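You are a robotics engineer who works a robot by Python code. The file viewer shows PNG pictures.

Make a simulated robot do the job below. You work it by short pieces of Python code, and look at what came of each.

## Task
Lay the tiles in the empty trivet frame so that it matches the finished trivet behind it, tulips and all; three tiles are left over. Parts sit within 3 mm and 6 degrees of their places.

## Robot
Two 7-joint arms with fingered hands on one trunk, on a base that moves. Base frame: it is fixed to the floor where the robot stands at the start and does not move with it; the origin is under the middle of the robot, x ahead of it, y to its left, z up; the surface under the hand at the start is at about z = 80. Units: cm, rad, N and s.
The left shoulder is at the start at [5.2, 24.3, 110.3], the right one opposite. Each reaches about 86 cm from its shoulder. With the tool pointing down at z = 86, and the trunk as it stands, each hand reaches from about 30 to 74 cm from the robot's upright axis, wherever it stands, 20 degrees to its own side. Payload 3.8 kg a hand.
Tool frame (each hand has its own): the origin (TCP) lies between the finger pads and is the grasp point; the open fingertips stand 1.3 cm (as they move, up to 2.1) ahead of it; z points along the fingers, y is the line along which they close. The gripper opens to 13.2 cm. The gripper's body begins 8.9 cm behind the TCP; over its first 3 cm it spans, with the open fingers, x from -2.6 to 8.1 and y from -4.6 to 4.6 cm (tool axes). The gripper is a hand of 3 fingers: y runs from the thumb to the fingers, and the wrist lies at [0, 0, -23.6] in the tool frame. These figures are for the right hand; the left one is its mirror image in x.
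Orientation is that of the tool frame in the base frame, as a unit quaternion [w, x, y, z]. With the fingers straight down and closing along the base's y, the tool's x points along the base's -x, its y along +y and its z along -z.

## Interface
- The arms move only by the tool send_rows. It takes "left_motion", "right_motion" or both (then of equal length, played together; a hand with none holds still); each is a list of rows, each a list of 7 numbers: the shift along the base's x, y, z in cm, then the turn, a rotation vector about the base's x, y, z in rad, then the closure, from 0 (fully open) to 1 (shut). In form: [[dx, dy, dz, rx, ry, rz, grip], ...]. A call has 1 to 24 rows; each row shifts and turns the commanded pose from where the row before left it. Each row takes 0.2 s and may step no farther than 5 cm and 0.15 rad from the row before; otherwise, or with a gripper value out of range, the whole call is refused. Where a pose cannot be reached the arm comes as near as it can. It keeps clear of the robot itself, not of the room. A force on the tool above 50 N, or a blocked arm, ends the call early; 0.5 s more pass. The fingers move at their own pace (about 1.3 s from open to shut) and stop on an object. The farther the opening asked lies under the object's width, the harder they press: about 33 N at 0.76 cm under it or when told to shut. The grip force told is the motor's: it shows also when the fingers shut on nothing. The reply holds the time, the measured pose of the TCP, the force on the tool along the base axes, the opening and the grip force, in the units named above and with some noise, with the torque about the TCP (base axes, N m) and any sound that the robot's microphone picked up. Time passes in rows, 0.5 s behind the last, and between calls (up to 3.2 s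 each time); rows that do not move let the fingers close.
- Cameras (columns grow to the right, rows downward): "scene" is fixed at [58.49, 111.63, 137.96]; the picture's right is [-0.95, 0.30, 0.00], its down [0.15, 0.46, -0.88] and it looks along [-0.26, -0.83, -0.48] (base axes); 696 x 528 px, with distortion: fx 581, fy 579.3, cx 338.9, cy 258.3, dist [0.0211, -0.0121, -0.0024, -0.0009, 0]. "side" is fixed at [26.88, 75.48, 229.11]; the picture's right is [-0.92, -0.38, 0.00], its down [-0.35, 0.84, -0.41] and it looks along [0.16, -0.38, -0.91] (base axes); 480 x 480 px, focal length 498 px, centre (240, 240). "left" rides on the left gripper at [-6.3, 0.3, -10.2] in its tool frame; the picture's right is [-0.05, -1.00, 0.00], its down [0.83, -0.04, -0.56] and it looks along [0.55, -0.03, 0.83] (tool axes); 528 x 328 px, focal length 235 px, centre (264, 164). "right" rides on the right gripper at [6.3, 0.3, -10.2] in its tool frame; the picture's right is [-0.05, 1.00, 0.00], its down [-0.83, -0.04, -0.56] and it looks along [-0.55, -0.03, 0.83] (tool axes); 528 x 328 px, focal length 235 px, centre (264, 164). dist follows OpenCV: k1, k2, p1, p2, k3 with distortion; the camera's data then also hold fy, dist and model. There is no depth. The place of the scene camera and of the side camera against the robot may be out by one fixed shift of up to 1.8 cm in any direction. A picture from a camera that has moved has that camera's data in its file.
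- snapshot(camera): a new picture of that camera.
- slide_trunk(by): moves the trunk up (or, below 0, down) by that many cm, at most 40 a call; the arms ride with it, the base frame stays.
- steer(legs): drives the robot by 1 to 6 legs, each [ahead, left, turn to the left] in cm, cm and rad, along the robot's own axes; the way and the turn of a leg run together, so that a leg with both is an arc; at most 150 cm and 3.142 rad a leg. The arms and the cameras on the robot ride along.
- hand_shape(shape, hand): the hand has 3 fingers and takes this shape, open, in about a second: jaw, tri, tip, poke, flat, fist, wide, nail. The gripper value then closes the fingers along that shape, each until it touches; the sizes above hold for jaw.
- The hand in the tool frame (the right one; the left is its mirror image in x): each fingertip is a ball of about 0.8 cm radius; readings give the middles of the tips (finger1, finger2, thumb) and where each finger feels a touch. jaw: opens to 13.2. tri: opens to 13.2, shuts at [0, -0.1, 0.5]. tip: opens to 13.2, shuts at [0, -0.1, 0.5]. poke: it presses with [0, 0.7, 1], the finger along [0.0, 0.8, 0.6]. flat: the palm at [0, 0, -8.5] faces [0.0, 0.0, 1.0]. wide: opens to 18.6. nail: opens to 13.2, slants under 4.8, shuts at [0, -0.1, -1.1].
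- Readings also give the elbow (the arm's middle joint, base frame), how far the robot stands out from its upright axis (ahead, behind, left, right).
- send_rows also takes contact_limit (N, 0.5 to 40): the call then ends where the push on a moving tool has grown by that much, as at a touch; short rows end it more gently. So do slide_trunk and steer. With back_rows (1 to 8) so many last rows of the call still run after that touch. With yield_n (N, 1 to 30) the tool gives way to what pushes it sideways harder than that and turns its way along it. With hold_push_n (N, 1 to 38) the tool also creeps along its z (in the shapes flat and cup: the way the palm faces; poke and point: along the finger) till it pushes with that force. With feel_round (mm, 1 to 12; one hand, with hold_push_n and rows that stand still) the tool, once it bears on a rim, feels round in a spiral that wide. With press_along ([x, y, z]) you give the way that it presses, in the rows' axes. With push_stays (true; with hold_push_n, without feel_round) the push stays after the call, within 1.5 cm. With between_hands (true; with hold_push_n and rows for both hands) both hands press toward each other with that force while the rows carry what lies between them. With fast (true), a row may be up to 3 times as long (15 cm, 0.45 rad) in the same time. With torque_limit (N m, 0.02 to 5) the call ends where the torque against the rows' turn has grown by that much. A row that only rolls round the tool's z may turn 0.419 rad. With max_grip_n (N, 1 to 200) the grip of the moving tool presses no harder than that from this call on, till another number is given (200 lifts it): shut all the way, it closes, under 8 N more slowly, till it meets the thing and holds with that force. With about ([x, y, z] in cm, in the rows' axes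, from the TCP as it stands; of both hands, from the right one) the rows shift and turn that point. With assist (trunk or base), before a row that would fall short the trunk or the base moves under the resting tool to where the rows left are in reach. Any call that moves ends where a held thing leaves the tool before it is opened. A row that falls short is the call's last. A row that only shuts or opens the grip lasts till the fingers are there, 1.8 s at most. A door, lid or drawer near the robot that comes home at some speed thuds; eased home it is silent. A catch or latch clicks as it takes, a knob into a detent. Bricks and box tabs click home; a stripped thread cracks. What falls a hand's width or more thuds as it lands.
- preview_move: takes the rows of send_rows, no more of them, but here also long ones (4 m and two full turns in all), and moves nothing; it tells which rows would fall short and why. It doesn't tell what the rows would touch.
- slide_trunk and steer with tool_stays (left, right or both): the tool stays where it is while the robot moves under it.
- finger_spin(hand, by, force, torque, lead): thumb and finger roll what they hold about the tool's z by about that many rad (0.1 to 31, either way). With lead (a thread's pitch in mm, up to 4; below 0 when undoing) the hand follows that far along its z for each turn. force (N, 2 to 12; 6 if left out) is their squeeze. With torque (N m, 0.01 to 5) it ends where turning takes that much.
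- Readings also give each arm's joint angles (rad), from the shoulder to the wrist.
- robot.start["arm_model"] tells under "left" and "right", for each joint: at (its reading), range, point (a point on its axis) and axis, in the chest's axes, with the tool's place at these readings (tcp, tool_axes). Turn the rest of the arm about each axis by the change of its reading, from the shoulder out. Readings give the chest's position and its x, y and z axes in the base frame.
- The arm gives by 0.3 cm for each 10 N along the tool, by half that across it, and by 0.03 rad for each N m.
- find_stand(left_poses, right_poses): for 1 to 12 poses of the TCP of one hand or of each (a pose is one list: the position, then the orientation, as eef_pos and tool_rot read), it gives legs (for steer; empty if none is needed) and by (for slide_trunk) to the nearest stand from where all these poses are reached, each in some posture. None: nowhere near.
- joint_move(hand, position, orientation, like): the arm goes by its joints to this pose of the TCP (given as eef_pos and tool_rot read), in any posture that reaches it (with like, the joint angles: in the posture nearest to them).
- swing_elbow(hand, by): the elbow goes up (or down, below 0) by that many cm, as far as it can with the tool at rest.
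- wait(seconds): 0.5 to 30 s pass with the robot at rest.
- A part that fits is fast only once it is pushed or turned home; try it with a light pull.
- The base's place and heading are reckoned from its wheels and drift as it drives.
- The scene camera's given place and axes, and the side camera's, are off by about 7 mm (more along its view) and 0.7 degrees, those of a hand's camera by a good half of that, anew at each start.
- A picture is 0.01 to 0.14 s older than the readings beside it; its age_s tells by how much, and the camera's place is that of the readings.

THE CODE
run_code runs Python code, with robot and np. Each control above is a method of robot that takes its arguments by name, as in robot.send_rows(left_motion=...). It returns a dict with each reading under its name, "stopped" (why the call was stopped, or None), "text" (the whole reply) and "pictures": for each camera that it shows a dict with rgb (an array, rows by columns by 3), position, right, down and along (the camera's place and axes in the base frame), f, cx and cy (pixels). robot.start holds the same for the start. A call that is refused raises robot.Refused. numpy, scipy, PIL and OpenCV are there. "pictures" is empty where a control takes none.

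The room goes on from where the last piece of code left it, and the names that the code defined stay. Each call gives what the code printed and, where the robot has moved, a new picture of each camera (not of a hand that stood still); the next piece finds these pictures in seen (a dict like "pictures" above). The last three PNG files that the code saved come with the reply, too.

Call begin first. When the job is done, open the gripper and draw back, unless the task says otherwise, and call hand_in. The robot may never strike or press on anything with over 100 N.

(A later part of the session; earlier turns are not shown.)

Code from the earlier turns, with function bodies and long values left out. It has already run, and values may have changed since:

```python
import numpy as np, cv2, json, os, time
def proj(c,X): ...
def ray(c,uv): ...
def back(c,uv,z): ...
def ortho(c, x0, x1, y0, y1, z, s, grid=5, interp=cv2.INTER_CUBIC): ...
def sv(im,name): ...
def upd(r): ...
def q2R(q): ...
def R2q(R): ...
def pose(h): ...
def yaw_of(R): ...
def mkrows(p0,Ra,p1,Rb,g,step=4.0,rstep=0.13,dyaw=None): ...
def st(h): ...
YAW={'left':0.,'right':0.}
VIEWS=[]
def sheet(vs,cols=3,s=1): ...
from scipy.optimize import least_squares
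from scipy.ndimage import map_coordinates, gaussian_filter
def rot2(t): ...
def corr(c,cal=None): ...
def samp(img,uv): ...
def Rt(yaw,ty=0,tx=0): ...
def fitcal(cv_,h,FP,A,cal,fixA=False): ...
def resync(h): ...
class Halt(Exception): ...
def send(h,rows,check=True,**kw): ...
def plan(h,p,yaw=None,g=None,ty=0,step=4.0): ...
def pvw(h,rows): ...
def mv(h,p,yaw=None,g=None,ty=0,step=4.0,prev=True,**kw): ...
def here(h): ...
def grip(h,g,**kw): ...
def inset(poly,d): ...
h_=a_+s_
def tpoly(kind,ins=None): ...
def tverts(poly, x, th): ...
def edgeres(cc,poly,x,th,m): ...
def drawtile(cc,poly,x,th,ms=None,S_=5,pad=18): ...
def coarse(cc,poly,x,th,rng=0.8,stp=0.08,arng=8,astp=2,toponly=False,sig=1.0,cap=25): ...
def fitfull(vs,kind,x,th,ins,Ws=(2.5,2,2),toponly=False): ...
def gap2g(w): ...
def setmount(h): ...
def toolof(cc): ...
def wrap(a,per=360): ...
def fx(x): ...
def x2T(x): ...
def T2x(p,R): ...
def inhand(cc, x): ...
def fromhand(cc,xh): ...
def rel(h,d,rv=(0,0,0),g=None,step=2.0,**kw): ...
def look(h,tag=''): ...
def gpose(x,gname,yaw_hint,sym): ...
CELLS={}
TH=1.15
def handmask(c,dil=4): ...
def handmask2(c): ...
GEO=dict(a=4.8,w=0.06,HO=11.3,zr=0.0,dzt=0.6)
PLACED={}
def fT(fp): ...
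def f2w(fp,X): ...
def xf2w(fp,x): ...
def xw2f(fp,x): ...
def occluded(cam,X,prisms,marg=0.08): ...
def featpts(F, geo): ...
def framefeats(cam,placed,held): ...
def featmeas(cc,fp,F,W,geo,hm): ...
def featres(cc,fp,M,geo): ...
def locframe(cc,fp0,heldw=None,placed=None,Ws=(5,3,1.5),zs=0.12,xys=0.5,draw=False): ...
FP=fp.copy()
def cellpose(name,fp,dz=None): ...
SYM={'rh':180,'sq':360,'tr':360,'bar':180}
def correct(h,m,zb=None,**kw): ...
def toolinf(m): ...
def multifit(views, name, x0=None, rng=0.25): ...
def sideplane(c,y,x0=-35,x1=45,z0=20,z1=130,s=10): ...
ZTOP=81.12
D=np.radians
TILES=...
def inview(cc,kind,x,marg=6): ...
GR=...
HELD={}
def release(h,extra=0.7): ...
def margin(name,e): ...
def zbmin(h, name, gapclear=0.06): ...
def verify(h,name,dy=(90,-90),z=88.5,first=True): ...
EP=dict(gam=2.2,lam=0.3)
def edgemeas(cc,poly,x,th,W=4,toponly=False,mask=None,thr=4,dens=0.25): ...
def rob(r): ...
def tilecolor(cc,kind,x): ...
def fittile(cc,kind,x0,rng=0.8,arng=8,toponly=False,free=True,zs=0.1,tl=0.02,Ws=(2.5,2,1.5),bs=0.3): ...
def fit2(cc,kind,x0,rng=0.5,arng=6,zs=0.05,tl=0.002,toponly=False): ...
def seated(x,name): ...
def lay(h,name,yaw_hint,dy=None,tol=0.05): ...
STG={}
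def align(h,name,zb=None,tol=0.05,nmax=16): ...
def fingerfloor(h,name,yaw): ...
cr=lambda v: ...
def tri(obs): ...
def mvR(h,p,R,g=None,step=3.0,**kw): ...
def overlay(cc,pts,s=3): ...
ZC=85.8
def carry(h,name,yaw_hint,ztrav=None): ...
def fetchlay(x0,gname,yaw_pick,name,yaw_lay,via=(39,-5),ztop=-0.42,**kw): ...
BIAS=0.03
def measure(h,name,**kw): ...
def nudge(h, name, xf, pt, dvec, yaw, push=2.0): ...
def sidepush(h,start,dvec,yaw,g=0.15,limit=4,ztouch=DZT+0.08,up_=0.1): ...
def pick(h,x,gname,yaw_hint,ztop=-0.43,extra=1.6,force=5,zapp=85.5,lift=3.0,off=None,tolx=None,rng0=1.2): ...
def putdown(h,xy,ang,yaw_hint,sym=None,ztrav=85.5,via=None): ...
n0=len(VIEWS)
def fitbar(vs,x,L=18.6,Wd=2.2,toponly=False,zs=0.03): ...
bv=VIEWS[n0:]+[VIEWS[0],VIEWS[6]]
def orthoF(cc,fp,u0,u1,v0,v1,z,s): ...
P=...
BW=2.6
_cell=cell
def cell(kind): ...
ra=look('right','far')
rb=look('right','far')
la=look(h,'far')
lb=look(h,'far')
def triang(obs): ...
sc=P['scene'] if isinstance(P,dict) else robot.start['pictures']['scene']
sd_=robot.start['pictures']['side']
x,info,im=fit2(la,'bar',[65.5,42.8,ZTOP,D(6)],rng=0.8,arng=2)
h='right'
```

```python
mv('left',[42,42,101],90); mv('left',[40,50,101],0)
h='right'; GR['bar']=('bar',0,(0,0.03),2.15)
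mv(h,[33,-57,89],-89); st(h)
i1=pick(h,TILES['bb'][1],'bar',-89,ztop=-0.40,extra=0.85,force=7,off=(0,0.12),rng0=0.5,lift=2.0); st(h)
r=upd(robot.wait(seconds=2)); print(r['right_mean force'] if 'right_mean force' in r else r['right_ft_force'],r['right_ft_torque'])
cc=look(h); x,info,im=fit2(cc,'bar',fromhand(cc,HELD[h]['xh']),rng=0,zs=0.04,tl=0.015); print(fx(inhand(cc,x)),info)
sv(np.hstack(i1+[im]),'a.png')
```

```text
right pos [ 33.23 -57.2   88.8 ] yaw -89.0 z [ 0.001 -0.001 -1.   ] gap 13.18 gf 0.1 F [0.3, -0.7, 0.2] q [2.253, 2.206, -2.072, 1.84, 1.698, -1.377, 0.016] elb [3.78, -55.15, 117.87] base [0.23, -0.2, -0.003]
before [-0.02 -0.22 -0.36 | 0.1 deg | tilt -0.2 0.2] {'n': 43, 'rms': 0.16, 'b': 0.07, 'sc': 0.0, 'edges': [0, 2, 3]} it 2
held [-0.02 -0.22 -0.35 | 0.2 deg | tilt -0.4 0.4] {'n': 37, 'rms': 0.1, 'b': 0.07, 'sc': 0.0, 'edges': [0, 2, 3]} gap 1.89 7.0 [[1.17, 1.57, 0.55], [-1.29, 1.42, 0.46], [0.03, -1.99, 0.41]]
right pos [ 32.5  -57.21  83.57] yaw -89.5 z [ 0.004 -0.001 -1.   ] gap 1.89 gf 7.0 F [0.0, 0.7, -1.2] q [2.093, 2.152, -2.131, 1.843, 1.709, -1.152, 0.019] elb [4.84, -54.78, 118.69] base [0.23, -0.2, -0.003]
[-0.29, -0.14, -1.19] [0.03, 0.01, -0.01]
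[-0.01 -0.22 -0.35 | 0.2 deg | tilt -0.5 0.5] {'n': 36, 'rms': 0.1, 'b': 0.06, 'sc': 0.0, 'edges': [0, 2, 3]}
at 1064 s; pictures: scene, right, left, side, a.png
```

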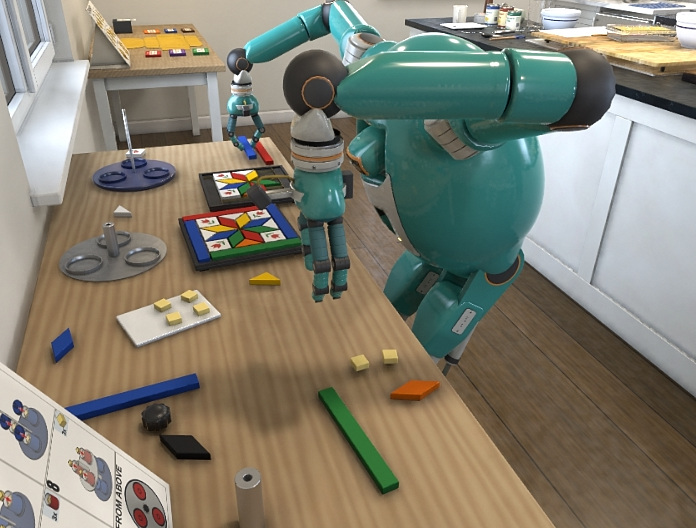

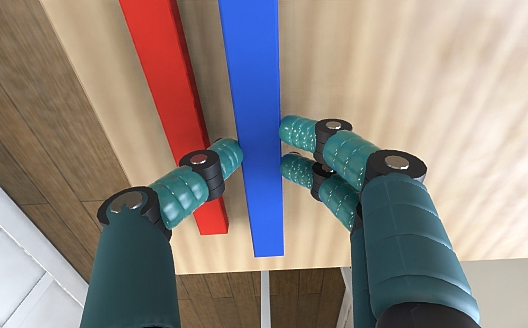

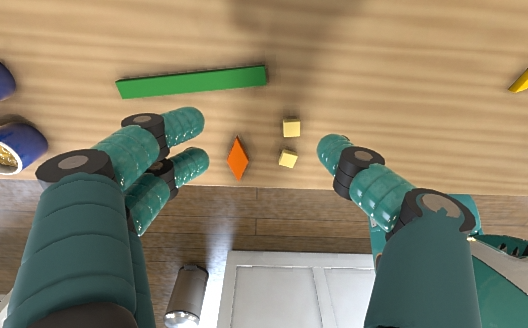

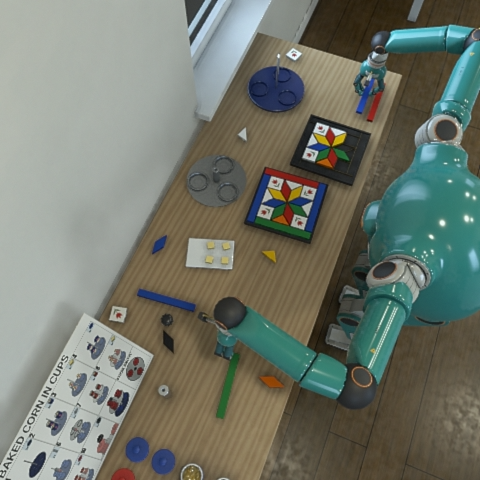

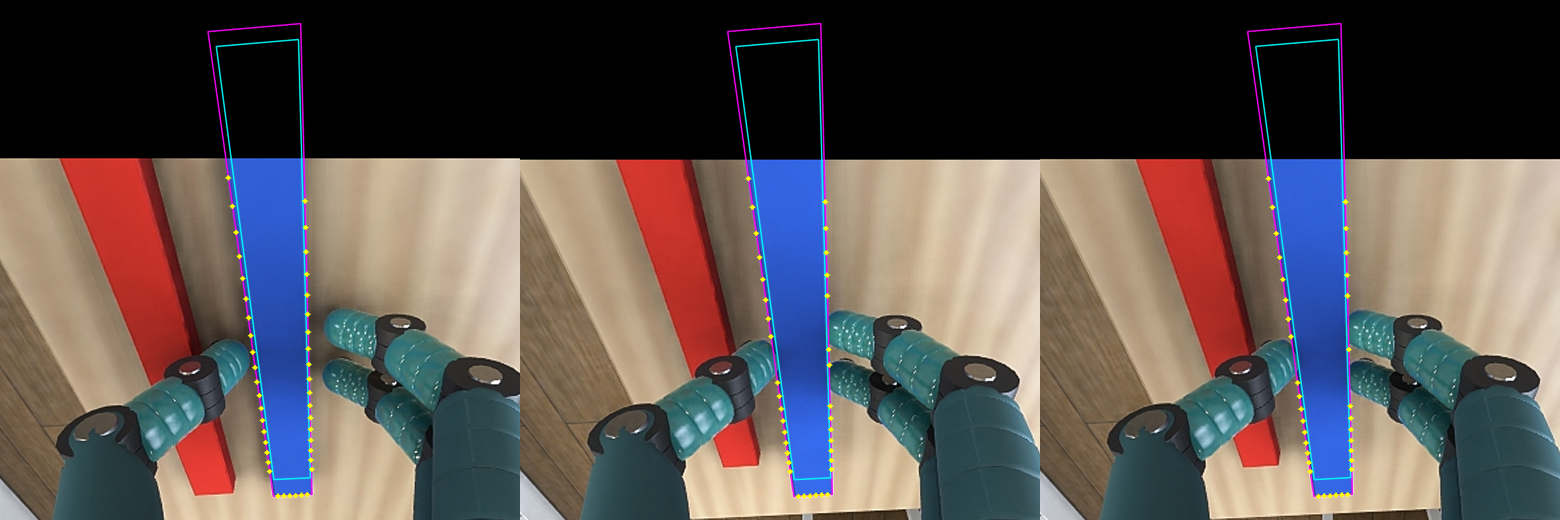

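```python
def measure(h,name,fp0=None,Ws=(4,2.5,1.5),draw=False,quiet=False):
    kind=CELLS[name][0]; cc=look(h); xh=HELD[h]['xh']
    x,info,im=fittile(cc,kind,fromhand(cc,xh),0,0,False,True,0.012,0.004 if kind!='bar' else 0.012,Ws=(3,2,1.5))
    xi=inhand(cc,x); xfit=xi.copy()
    if kind=='bar': xi[0]=xh[0]; x=fromhand(cc,xi)
    out=locframe(cc,FP if fp0 is None else fp0,[(kind,x)],draw=draw,Ws=Ws); fp=out[0]
    xf=xw2f(fp,x); tf=xw2f(fp,cellpose(name,fp))
    xb=xf.copy(); xb[:3]=xf[:3]-x2T(xf)[1].apply([0,0,TH*0.7]); zb=xf[2]-TH
    e=np.r_[xb[:2]-tf[:2],zb,wrap(np.degrees(xf[3]-tf[3]),SYM[kind])]
    yw=np.radians(YAW[h])-FP[3]; e[:2]+=BIAS*np.array([np.cos(yw),np.sin(yw)]); mg=margin(name,e)
    if not quiet: print(name,'err %.3f %.3f zb %.2f ang %.2f'%tuple(e),'mg %.3f |'%mg,fx(xfit),info['n'],info['rms'],'|',np.round(fp[:3],2),round(np.degrees(fp[3]),2),out[1]['n'],out[1]['mad'],max(out[1]['sd']))
    return dict(cc=cc,x=x,fp=fp,e=e,mg=mg,xh=xi,im=im,im2=out[2] if draw else None,info=info,finfo=out[1])
mv(h,[34,-56,ZC],step=1); carry(h,'B0',-90); m=align(h,'B0'); m=measure(h,'B0',draw=True); sv(m['im2'],'a.png')
```

```text
release height 0.65
B0 err -0.222 0.093 zb 1.56 ang -0.04 mg 0.229 | [-0.10 -0.26 -0.35 | 0.3 deg | tilt -0.4 0.7] 34 0.17 | [ 36.45 -29.62  81.83] 0.96 [31, 27, 63] 0.23 0.009
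B0 err 0.120 -0.056 zb 0.81 ang -0.24 mg 0.159 | [-0.32 -0.27 -0.35 | 0.2 deg | tilt -0.3 0.1] 35 0.26 | [ 36.48 -29.73  81.95] 0.99 [24, 29, 60] 0.23 0.009
B0 err 0.177 0.049 zb 0.70 ang -0.20 mg 0.209 | [-0.23 -0.26 -0.35 | 0.3 deg | tilt -0.2 0.3] 35 0.23 | [ 36.43 -29.75  81.86] 0.97 [26, 31, 61] 0.25 0.009
B0 err 0.050 -0.033 zb 0.69 ang 0.43 mg 0.119 | [-0.04 -0.24 -0.35 | 0.4 deg | tilt -0.2 1.0] 35 0.19 | [ 36.42 -29.7   81.98] 0.99 [24, 31, 60] 0.25 0.009
B0 err -0.025 -0.021 zb 0.69 ang 0.36 mg 0.084 | [-0.05 -0.24 -0.35 | 0.3 deg | tilt -0.2 0.9] 35 0.31 | [ 36.33 -29.64  82.  ] 0.97 [25, 31, 58] 0.23 0.009
B0 err 0.043 -0.054 zb 0.65 ang -0.19 mg 0.073 | [0.00 -0.24 -0.35 | 0.3 deg | tilt -0.3 1.1] 36 0.21 | [ 36.39 -29.55  81.93] 0.94 [24, 31, 60] 0.26 0.01
B0 err -0.044 -0.031 zb 0.67 ang -0.21 mg 0.077 | [-0.01 -0.23 -0.35 | 0.3 deg | tilt -0.3 1.0] 35 0.21 | [ 36.37 -29.66  81.94] 1.01 [25, 30, 58] 0.22 0.009
   touching 1.75
B0 err -0.185 -0.072 zb 0.68 ang -0.35 mg 0.242 | [-0.24 -0.28 -0.35 | 0.1 deg | tilt -0.3 0.5] 35 0.42 | [ 36.43 -29.76  81.93] 0.93 [24, 29, 59] 0.21 0.009
B0 err 0.054 -0.043 zb 0.69 ang 0.22 mg 0.089 | [-0.18 -0.25 -0.35 | 0.2 deg | tilt -0.3 0.4] 35 0.35 | [ 36.31 -29.65  81.95] 0.96 [24, 31, 59] 0.25 0.009
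B0 err 0.103 0.056 zb 0.69 ang 0.17 mg 0.131 | [-0.15 -0.24 -0.35 | 0.2 deg | tilt -0.3 0.4] 34 0.3 | [ 36.31 -29.78  81.81] 0.99 [25, 31, 61] 0.24 0.009
B0 err 0.129 0.055 zb 0.68 ang -0.20 mg 0.161 | [0.06 -0.22 -0.35 | -0.2 deg | tilt -0.2 0.4] 38 0.37 | [ 36.31 -29.78  81.81] 0.99 [25, 30, 60] 0.23 0.009
B0 err 0.099 -0.046 zb 0.69 ang -0.19 mg 0.129 | [-0.01 -0.23 -0.35 | -0.2 deg | tilt -0.4 0.5] 36 0.32 | [ 36.53 -29.7   81.97] 1.04 [23, 31, 60] 0.23 0.009
B0 err 0.058 -0.003 zb 0.71 ang -0.14 mg 0.080 | [0.07 -0.22 -0.35 | -0.1 deg | tilt -0.4 0.7] 37 0.24 | [ 36.54 -29.69  81.98] 1.05 [25, 31, 60] 0.24 0.009
B0 err 0.038 -0.071 zb 0.77 ang 0.09 mg 0.073 | [0.07 -0.23 -0.35 | 0.1 deg | tilt -0.3 0.4] 37 0.22 | [ 36.37 -29.73  82.03] 1.02 [24, 30, 60] 0.2 0.009
B0 err 0.038 -0.066 zb 0.77 ang 0.14 mg 0.068 | [0.01 -0.23 -0.35 | 0.1 deg | tilt -0.3 0.6] 36 0.25 | [ 36.37 -29.74  82.03] 1.02 [24, 30, 60] 0.22 0.009
at 1090 s; pictures: scene, right, side, a.png
```

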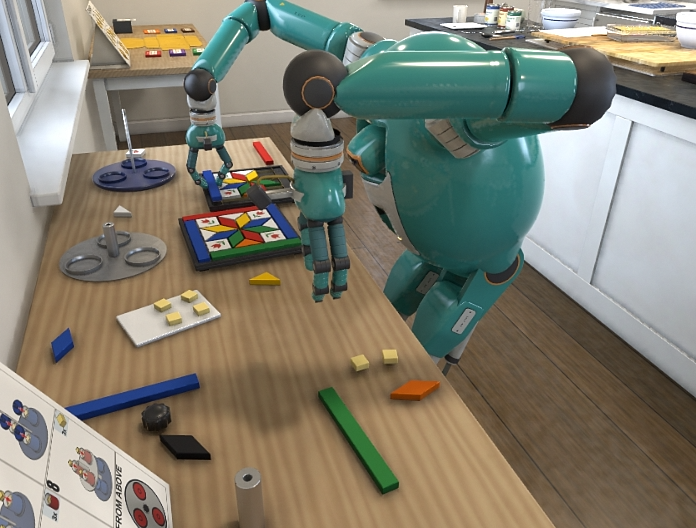

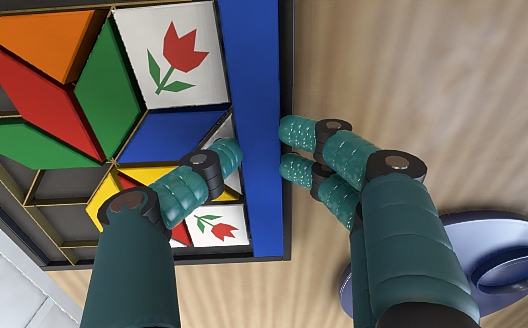

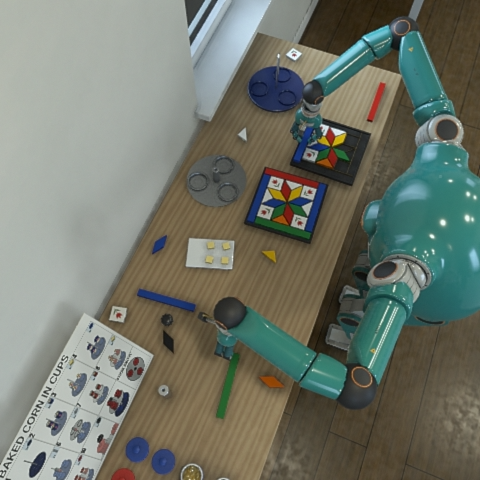

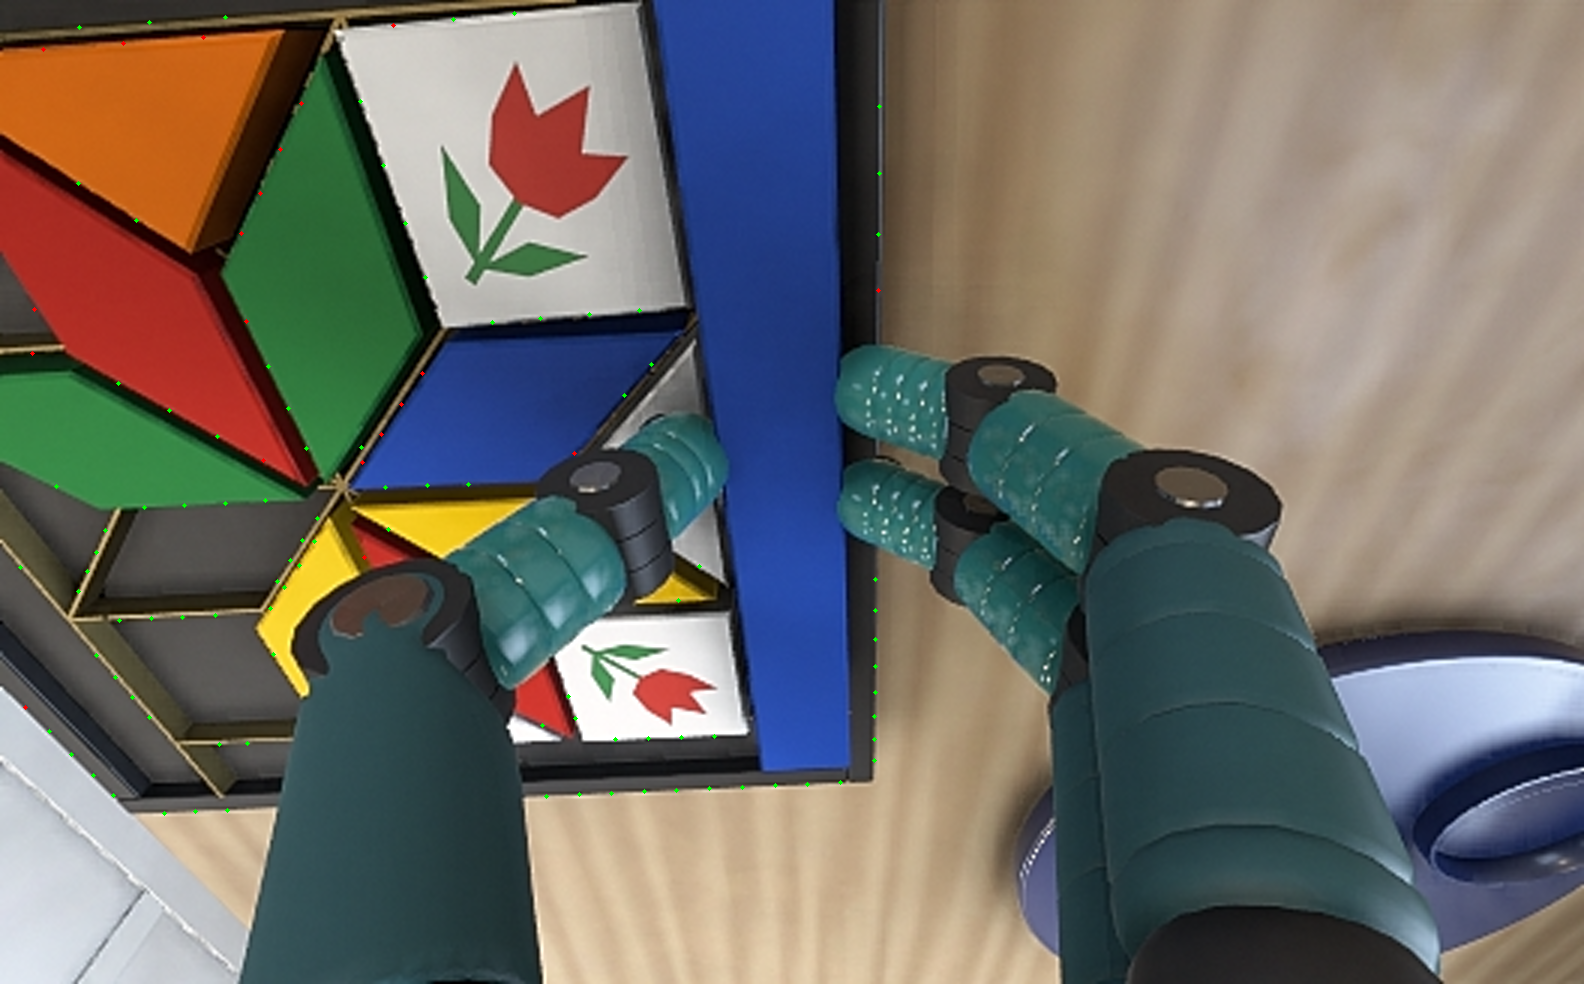

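```python
release(h); rel(h,[0,0,3],step=1); HELD.pop(h)
def verifybar(h,name,poses):
    V=[]; tg=cellpose(name,FP); grip(h,0.0); others={k:v for k,v in PLACED.items() if k!=name}
    for p,yaw in poses:
        mv(h,p,yaw); cc=look(h); fp,info=locframe(cc,FP,[('bar',tg)],placed=others); V.append((cc,fp)); print(np.round(fp[:3],2),round(np.degrees(fp[3]),2),info)
    return multifit(V,name)
x,ims=verifybar(h,'B0',[([43,-24,92],-90),([42,-29,92],0),([44,-33,92],85),([44,-29,92],-180)]); print(seated(x,'B0')); sv(sheet(ims,4,0.75),'a.png')
```

```text
[ 36.37 -29.73  81.87] 0.82 {'n': [39, 55, 96], 'mad': 0.16, 'sd': [0.006, 0.007, 0.011]}
[ 36.3  -29.83  82.01] 0.73 {'n': [26, 44, 84], 'mad': 0.11, 'sd': [0.005, 0.008, 0.013]}
[ 36.53 -29.8   81.93] 0.71 {'n': [24, 41, 91], 'mad': 0.16, 'sd': [0.006, 0.007, 0.011]}
[ 36.41 -29.69  81.95] 0.78 {'n': [40, 51, 102], 'mad': 0.11, 'sd': [0.012, 0.006, 0.009]}
B0 off 0.00 -0.05 z 0.59 ang 0.3 tilt -0.1 0.3 corners z [0.57 0.61 0.6  0.56] ins 0.19 mad 0.10 n [52, 52, 52, 52]
True
at 1109 s; pictures: scene, right, side, a.png
```

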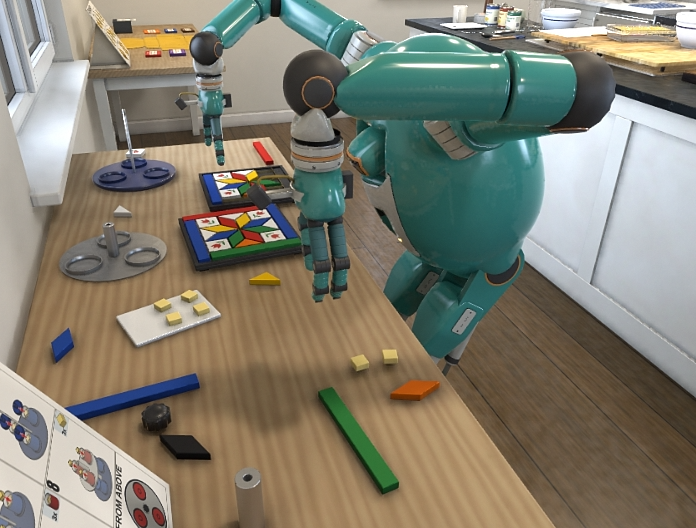

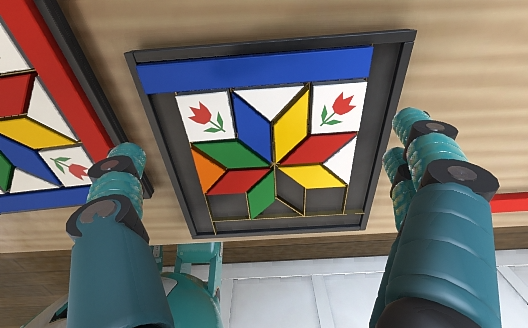

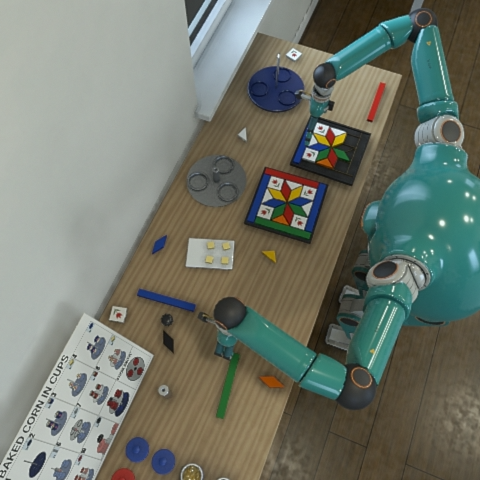

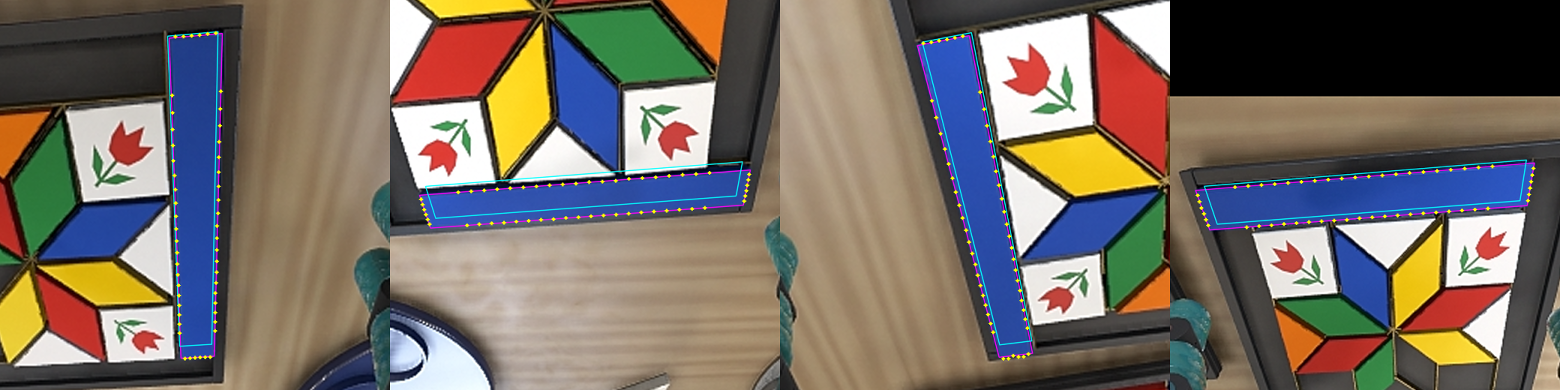

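```python
PLACED['B0']=x
FP0=FP.copy()
mv('right',[40,-26,98],-60); mv('right',[40,-22,99],0)
def drive(legs):
    r=upd(robot.steer(legs=legs,contact_limit=10)); print(r['stopped'],r['robot x, y, heading'],r['stands out'],[l for l in r['text'].split('\n') if 'bump' in l or 'sound' in l])
    for hh in ('left','right'):
        resync(hh); ya=yaw_of(pose(hh)[1]); YAW[hh]=ya+360*round((YAW[hh]-ya)/360)
    return r
drive([[0,-14,0],[4.3,0,0]]); st('right'); st('left')
def relocate(h='right'):
    global FP
    cc=look(h); best=None
    for dx in (-1.2,-0.6,0,0.6,1.2):
        for dy in (-1.2,-0.6,0,0.6,1.2):
            f0=FP+[dx,dy,0,0,0,0]; p,R=fT(f0); F=framefeats(R.inv().apply(cc['position']-p),PLACED,[]); F=F[F[:,0]==1]
            M=featmeas(cc,f0,F,4,GEO,handmask2(cc)); sc=len(M)
            if best is None or sc>best[0]: best=(sc,f0)
    fp,info,im=locframe(cc,best[1],Ws=(7,5,3,1.5),draw=True); print('frame',np.round(fp[:3],2),round(np.degrees(fp[3]),2),info); return fp,im
mv('right',[39,-30,97],0); fp,im=relocate(); sv(im,'a.png')
```

```text
None [4.46, -13.93, 0.0] [48.6, 28.0, 60.8, 54.8] []
right pos [ 44.03 -35.83  99.02] yaw -0.0 z [ 0.002  0.    -1.   ] gap 13.15 gf 0.0 F [0.4, 0.3, -0.1] q [2.347, 1.477, -1.691, 2.187, 1.957, -1.435, -0.44] elb [29.11, -61.15, 125.11] base [4.46, -13.93, 0.0]
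left pos [ 44.38  36.04 100.89] yaw -0.1 z [ 0.     0.002 -1.   ] gap 5.68 gf 0.0 F [0.2, -0.4, -0.2] q [1.258, 2.007, -0.784, 1.765, -1.196, 1.593, -1.346] elb [14.87, 39.77, 122.79] base [4.46, -13.93, 0.0]
frame [ 36.41 -29.63  82.09] 0.82 {'n': [27, 52, 105], 'mad': 0.11, 'sd': [0.006, 0.008, 0.013]}
at 1121 s; pictures: scene, right, left, side, a.png
```

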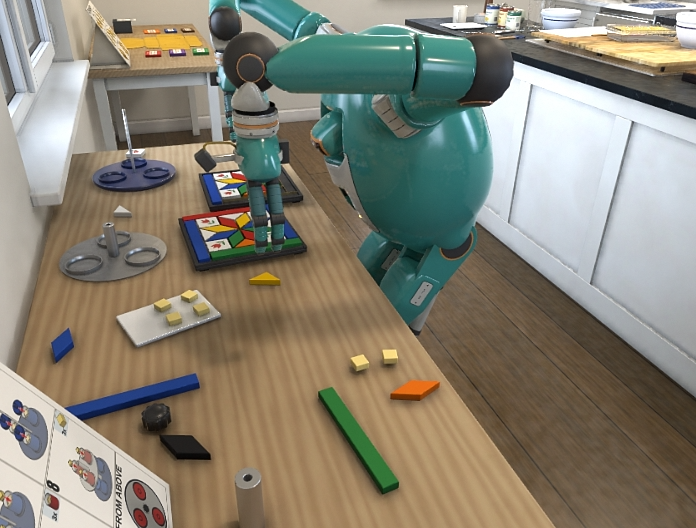

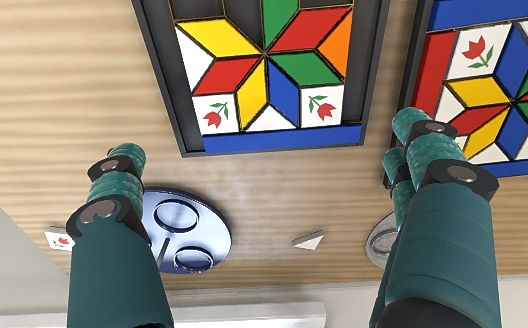

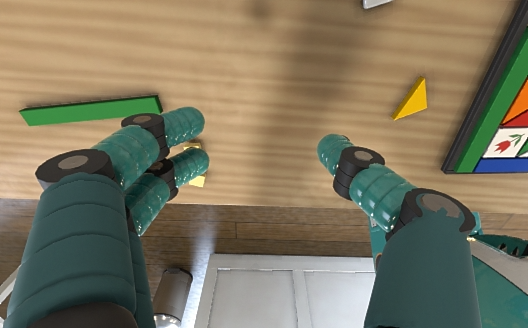

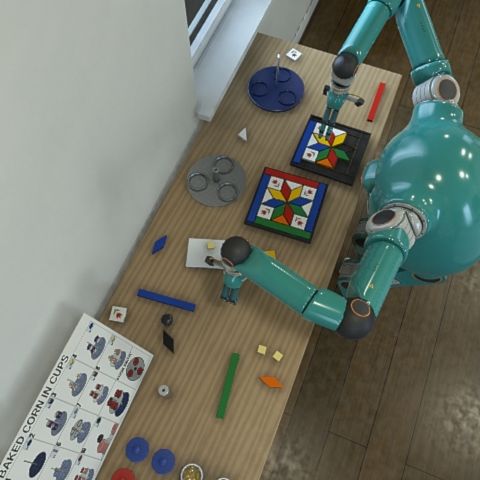

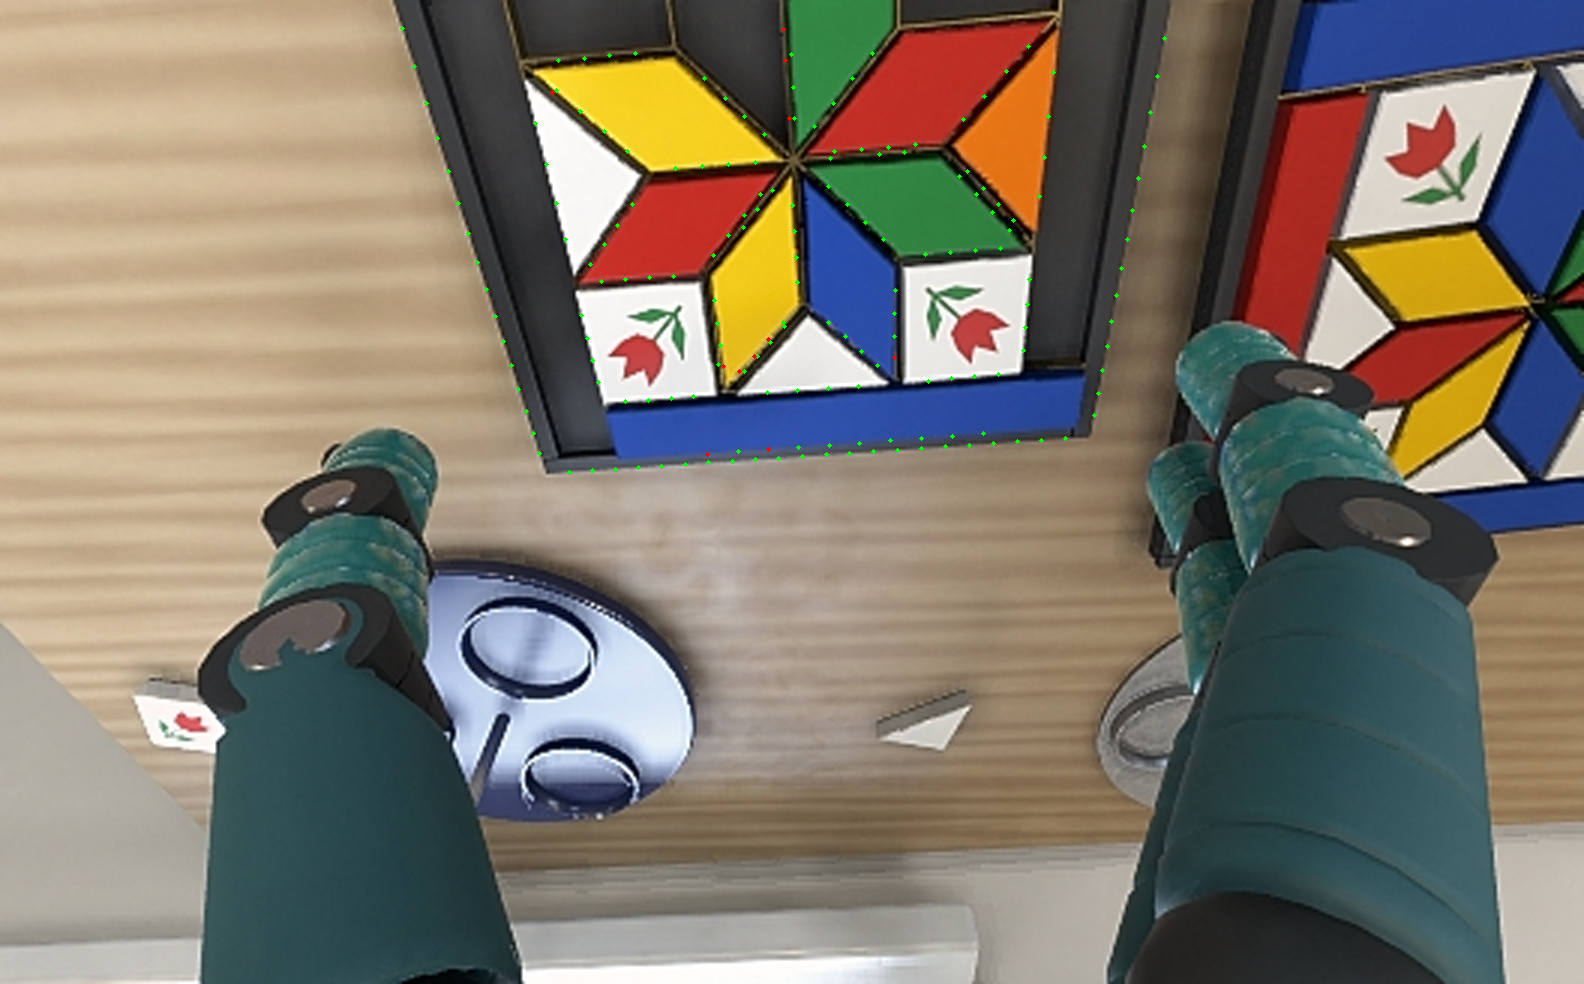

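```python
h='right'
mv(h,[55,-26,91],-63); mv(h,[66,-23.5,88],-63,g=gap2g(4)); st(h)
i1=pick(h,[68.03,-23.4,ZTOP,D(26.8)],'tr',-63,ztop=-0.38,extra=1.2); st(h)
STG['w2'],im=putdown(h,(54,-26),0,-90)
mv(h,[48,-30,90],-50); mv(h,[44,-60,90],-19); mv(h,[54,-66,89],-19,g=gap2g(5.8)); st(h)
cc=look(h); x,info,im2=fit2(cc,'sq',[64.2,-66.4,ZTOP,D(71)],rng=1.0); print(fx(x),info); TILES['s4']=['sq',x[:4]]
print(pvw(h,plan(h,[x[0],x[1],81.5],-19)[0]))
sv(sheet(i1+[im,im2],4,0.75),'a.png')
```

```text
right pos [ 66.24 -23.33  88.42] yaw -63.1 z [-0.007  0.004 -1.   ] gap 7.7 gf 0.1 F [-0.5, -0.3, 0.1] q [2.105, 0.679, -1.78, 1.082, 1.981, -1.316, 0.288] elb [43.06, -41.71, 118.53] base [4.48, -13.93, 0.0]
before [-0.06 0.16 -0.31 | 89.9 deg | tilt -0.0 0.3] {'n': 27, 'rms': 0.12, 'b': 0.12, 'sc': 0.0, 'edges': [0, 1, 2]} it 4
held [0.02 0.14 -0.31 | 90.1 deg | tilt -0.1 0.2] {'n': 17, 'rms': 0.25, 'b': 0.02, 'sc': 0.0, 'edges': [0, 1, 2]} gap 1.72 4.9 [[1.19, 1.59, 0.5], [-1.26, 1.57, 0.57], [-0.04, -1.77, 0.4]]
right pos [ 67.7  -23.59  84.38] yaw -62.9 z [ 0.002 -0.001 -1.   ] gap 1.72 gf 4.9 F [0.0, 0.0, -0.2] q [2.032, 0.616, -1.773, 0.969, 1.946, -1.286, 0.239] elb [44.0, -40.2, 115.34] base [4.47, -13.93, 0.0]
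put [54.02 -25.90 81.12 | -0.7 deg | tilt -0.0 -0.0] {'n': 27, 'rms': 0.13, 'b': 0.01, 'sc': 0.0, 'edges': [0, 1, 2]}
right pos [ 54.23 -65.92  89.16] yaw -19.0 z [-0.001  0.006 -1.   ] gap 5.8 gf 0.1 F [0.2, -0.4, 0.6] q [2.03, 1.627, -1.946, 1.393, 1.941, -1.264, -1.162] elb [25.31, -65.47, 120.49] base [4.48, -13.93, 0.0]
[64.09 -66.37 81.12 | 72.6 deg | tilt -0.0 -0.0] {'n': 32, 'rms': 0.21, 'b': 0.14, 'sc': 0.0, 'edges': [0, 1, 2, 3]}
every row is in reach
right fingertips at the last pose, as now bent (base frame): [[64.2, -62.6, 81.0], [66.4, -63.4, 81.0], [62.9, -70.1, 81.1]]
at 1151 s; pictures: scene, right, side, a.png
```

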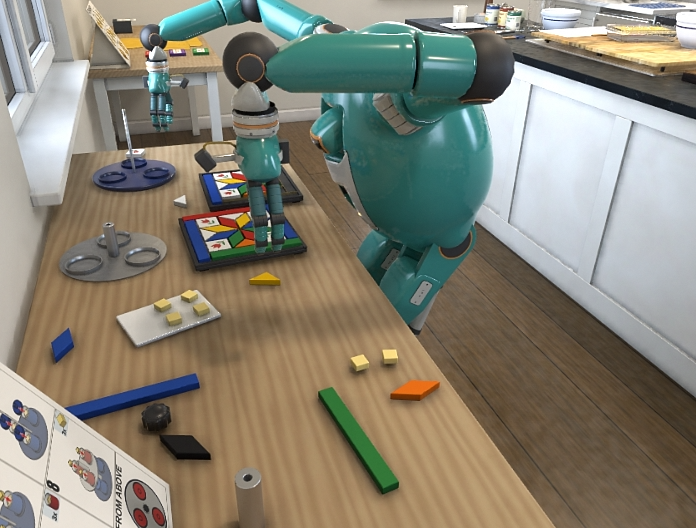

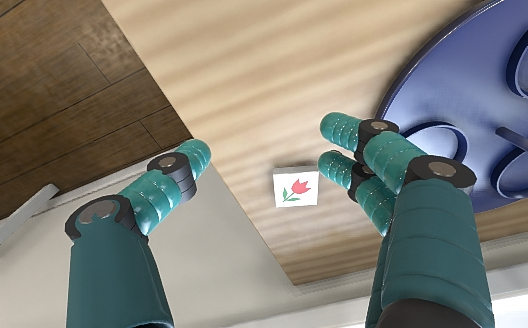

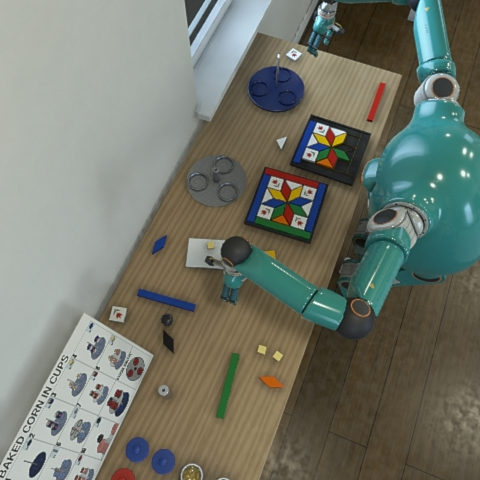

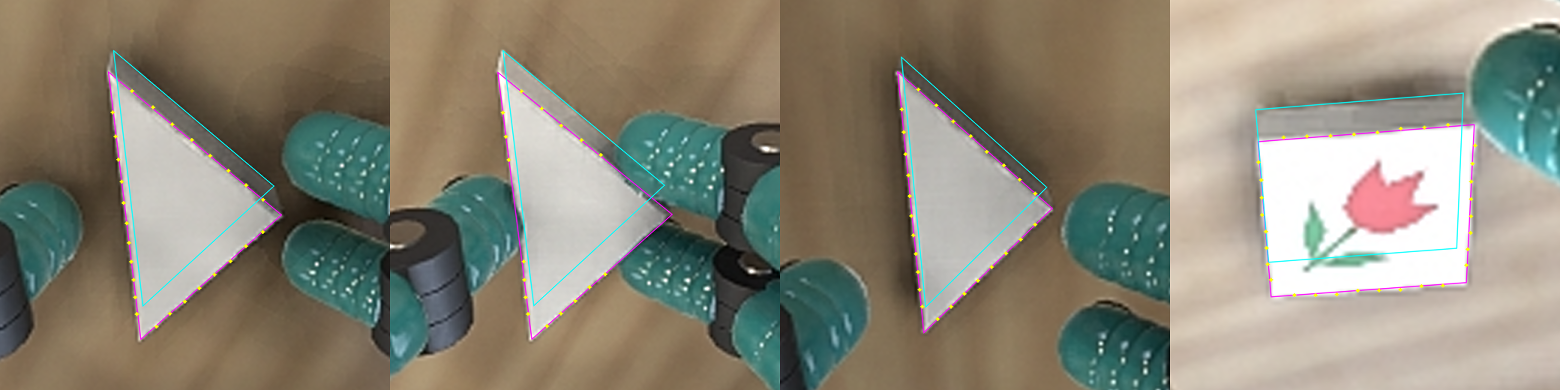

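```python
i1=pick(h,TILES['s4'][1],'sq',-18,ztop=-0.38,extra=1.4,rng0=0.6); st(h)
STG['s4'],im=putdown(h,(42,-54),90,0,via=(50,-64))
mv(h,[42,-50,92],0); mv(h,[42,-42,100],0); mv('left',[44,30,102],120); mv('left',[44,28,102],180)
sv(sheet(i1+[im],3,0.75),'a.png')
print(robot.find_stand(left_poses=[[77.1,52.6,81.5,*R2q(Rt(194,6))],[76.1,26.7,81.5,*R2q(Rt(238))]])['text'])
print(Rt(194,6).as_matrix()[:,2],Rt(194,-6).as_matrix()[:,2]); st('left'); st('right')
```

```text
before [0.02 0.02 -0.35 | 89.9 deg | tilt -0.2 0.1] {'n': 32, 'rms': 0.26, 'b': 0.2, 'sc': 0.0, 'edges': [0, 1, 2, 3]} it 2
held [0.06 0.10 -0.35 | 90.4 deg | tilt -0.1 -0.4] {'n': 21, 'rms': 0.15, 'b': 0.03, 'sc': 0.0, 'edges': [0, 1, 2, 3]} gap 4.08 5.4 [[1.27, 2.98, 0.53], [-1.15, 2.92, 0.53], [-0.02, -2.8, 0.41]]
right pos [ 64.09 -66.35  84.49] yaw -17.5 z [ 0.004  0.001 -1.   ] gap 4.08 gf 5.4 F [-0.6, 0.8, 0.0] q [1.812, 1.204, -1.873, 0.73, 2.115, -1.286, -1.45] elb [35.79, -58.67, 115.06] base [4.47, -13.93, 0.0]
put [41.84 -53.96 81.14 | 89.2 deg | tilt -0.0 -0.0] {'n': 32, 'rms': 0.21, 'b': 0.16, 'sc': 0.0, 'edges': [0, 1, 2, 3]}
legs: [[7.5, 30.0, 0.0], [0.0, 0.0, -0.524]]
by: 0.0
[ 0.10142352  0.02528772 -0.9945219 ] [-0.10142352 -0.02528772 -0.9945219 ]
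left pos [ 43.99  28.22 101.72] yaw -179.7 z [ 0.  0. -1.] gap 5.68 gf 0.1 F [-0.7, -0.2, -0.6] q [1.21, 1.913, -0.569, 1.937, -1.197, 1.676, 2.089] elb [17.05, 39.99, 121.1] base [4.47, -13.93, 0.0]
right pos [ 41.78 -41.94 100.41] yaw -0.0 z [-0.006  0.    -1.   ] gap 5.51 gf 0.0 F [-0.2, 0.7, -0.2] q [2.244, 1.691, -1.552, 2.234, 1.969, -1.553, -0.578] elb [23.47, -65.09, 123.51] base [4.47, -13.93, 0.0]
at 1180 s; pictures: scene, right, left, side, a.png
```

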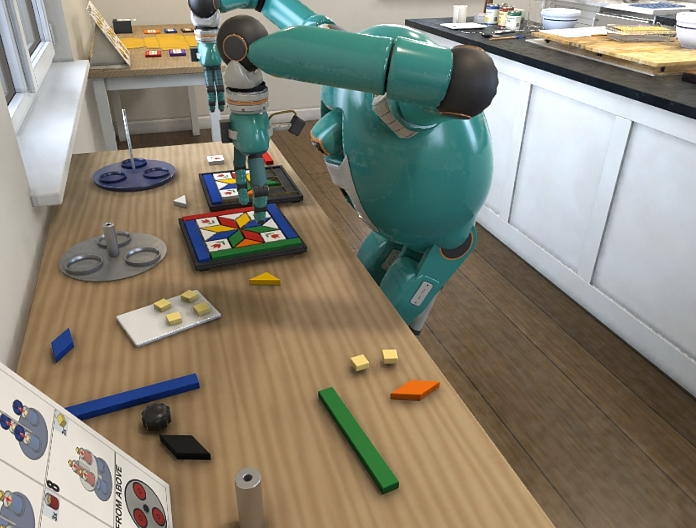

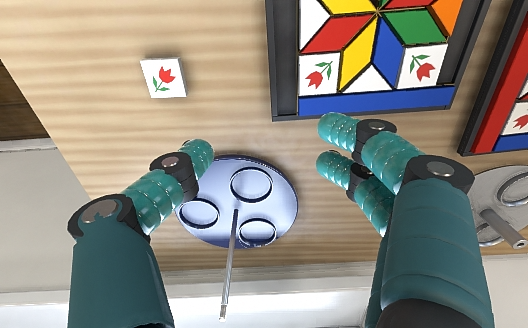

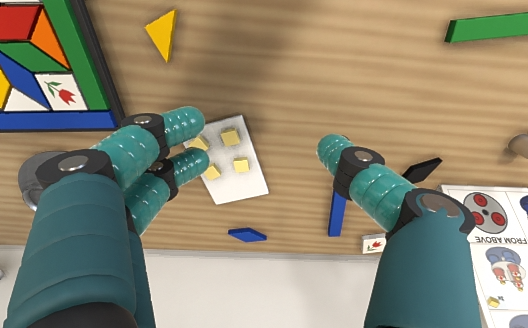

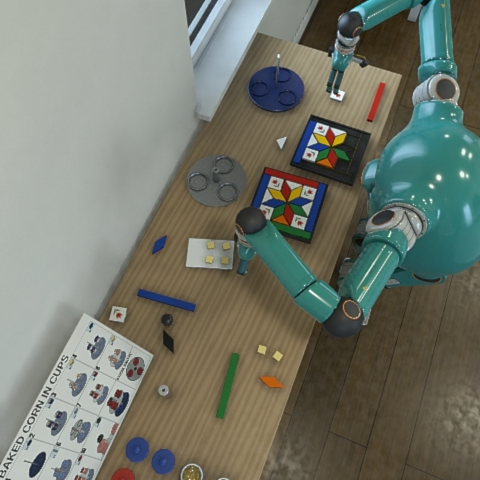

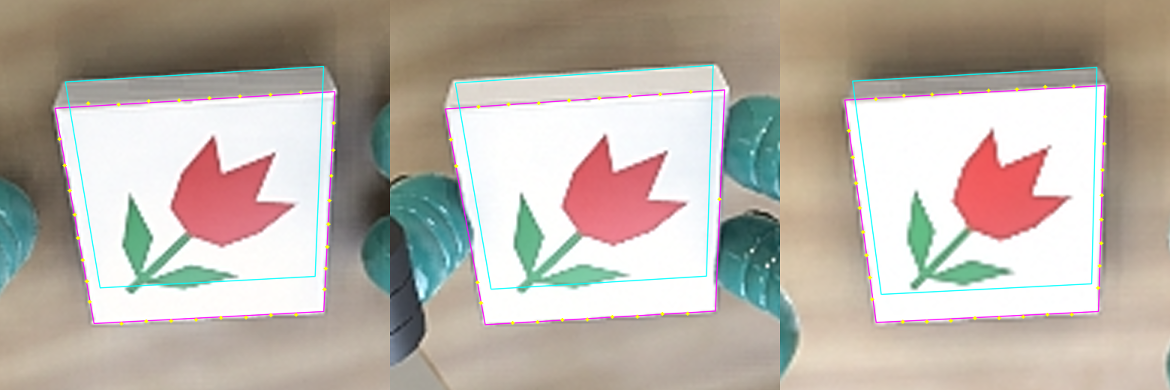

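```python
drive([[0,33,0]]); drive([[0,0,-0.35]]); st('left'); st('right')
h='left'; mv(h,[56,42,96],186); cc=look(h)
for k in ('bb2','s3','b2'):
    kind,x0=TILES[k]
    x,info,im=fit2(cc,kind,x0,rng=1.2,arng=3); print(k,fx(x0),fx(x),info)
for p,yaw in [((65.5,42.7,81.5),186),((76.1,26.7,81.5),238),((76.1,26.7,81.5),103),((77.1,52.6,81.5),194),((77.1,47,81.5),194)]:
    print(p,yaw,pvw(h,plan(h,p,yaw)[0]).split('\nleft fingertips')[0][:250])
```

```text
None [4.34, 19.27, 0.02] [44.6, 28.0, 61.6, 58.7] []
None [4.25, 19.07, -0.339] [44.6, 28.0, 61.5, 58.8] []
left pos [ 55.42  45.7  101.76] yaw 161.1 z [-0.    -0.002 -1.   ] gap 5.68 gf 0.0 F [0.4, 0.0, -0.4] q [1.21, 1.913, -0.569, 1.937, -1.197, 1.677, 2.086] elb [33.8, 66.1, 121.23] base [4.25, 19.07, -0.339]
right pos [ 30.02 -19.78 100.32] yaw -19.0 z [-0.006  0.003 -1.   ] gap 5.51 gf 0.1 F [-0.1, -1.2, 0.2] q [2.244, 1.691, -1.552, 2.234, 1.969, -1.553, -0.578] elb [5.06, -35.99, 123.43] base [4.25, 19.07, -0.339]
bb2 [65.53 42.72 81.12 | 6.7 deg | tilt 0.0 0.0] [65.40 43.30 81.14 | 7.1 deg | tilt 0.0 -0.0] {'n': 52, 'rms': 0.12, 'b': 0.23, 'sc': 0.0, 'edges': [0, 1, 2, 3]}
s3 [77.09 52.58 81.12 | 103.9 deg | tilt 0.0 0.0] [77.05 53.34 81.12 | 104.2 deg | tilt 0.0 -0.0] {'n': 28, 'rms': 0.11, 'b': 0.29, 'sc': 0.0, 'edges': [0, 1, 2, 3]}
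b2 [76.10 26.70 81.12 | 80.1 deg | tilt 0.0 0.0] [76.09 27.05 81.12 | 80.4 deg | tilt 0.0 -0.0] {'n': 2, 'rms': 0.0, 'b': -0.0, 'sc': 0.0, 'edges': [0, 3]}
(65.5, 42.7, 81.5) 186 every row is in reach
(76.1, 26.7, 81.5) 238 every row is in reach
(76.1, 26.7, 81.5) 103 every row is in reach
(77.1, 52.6, 81.5) 194 every row is in reach
(77.1, 47, 81.5) 194 every row is in reach
at 1192 s; pictures: scene, right, left, side
```

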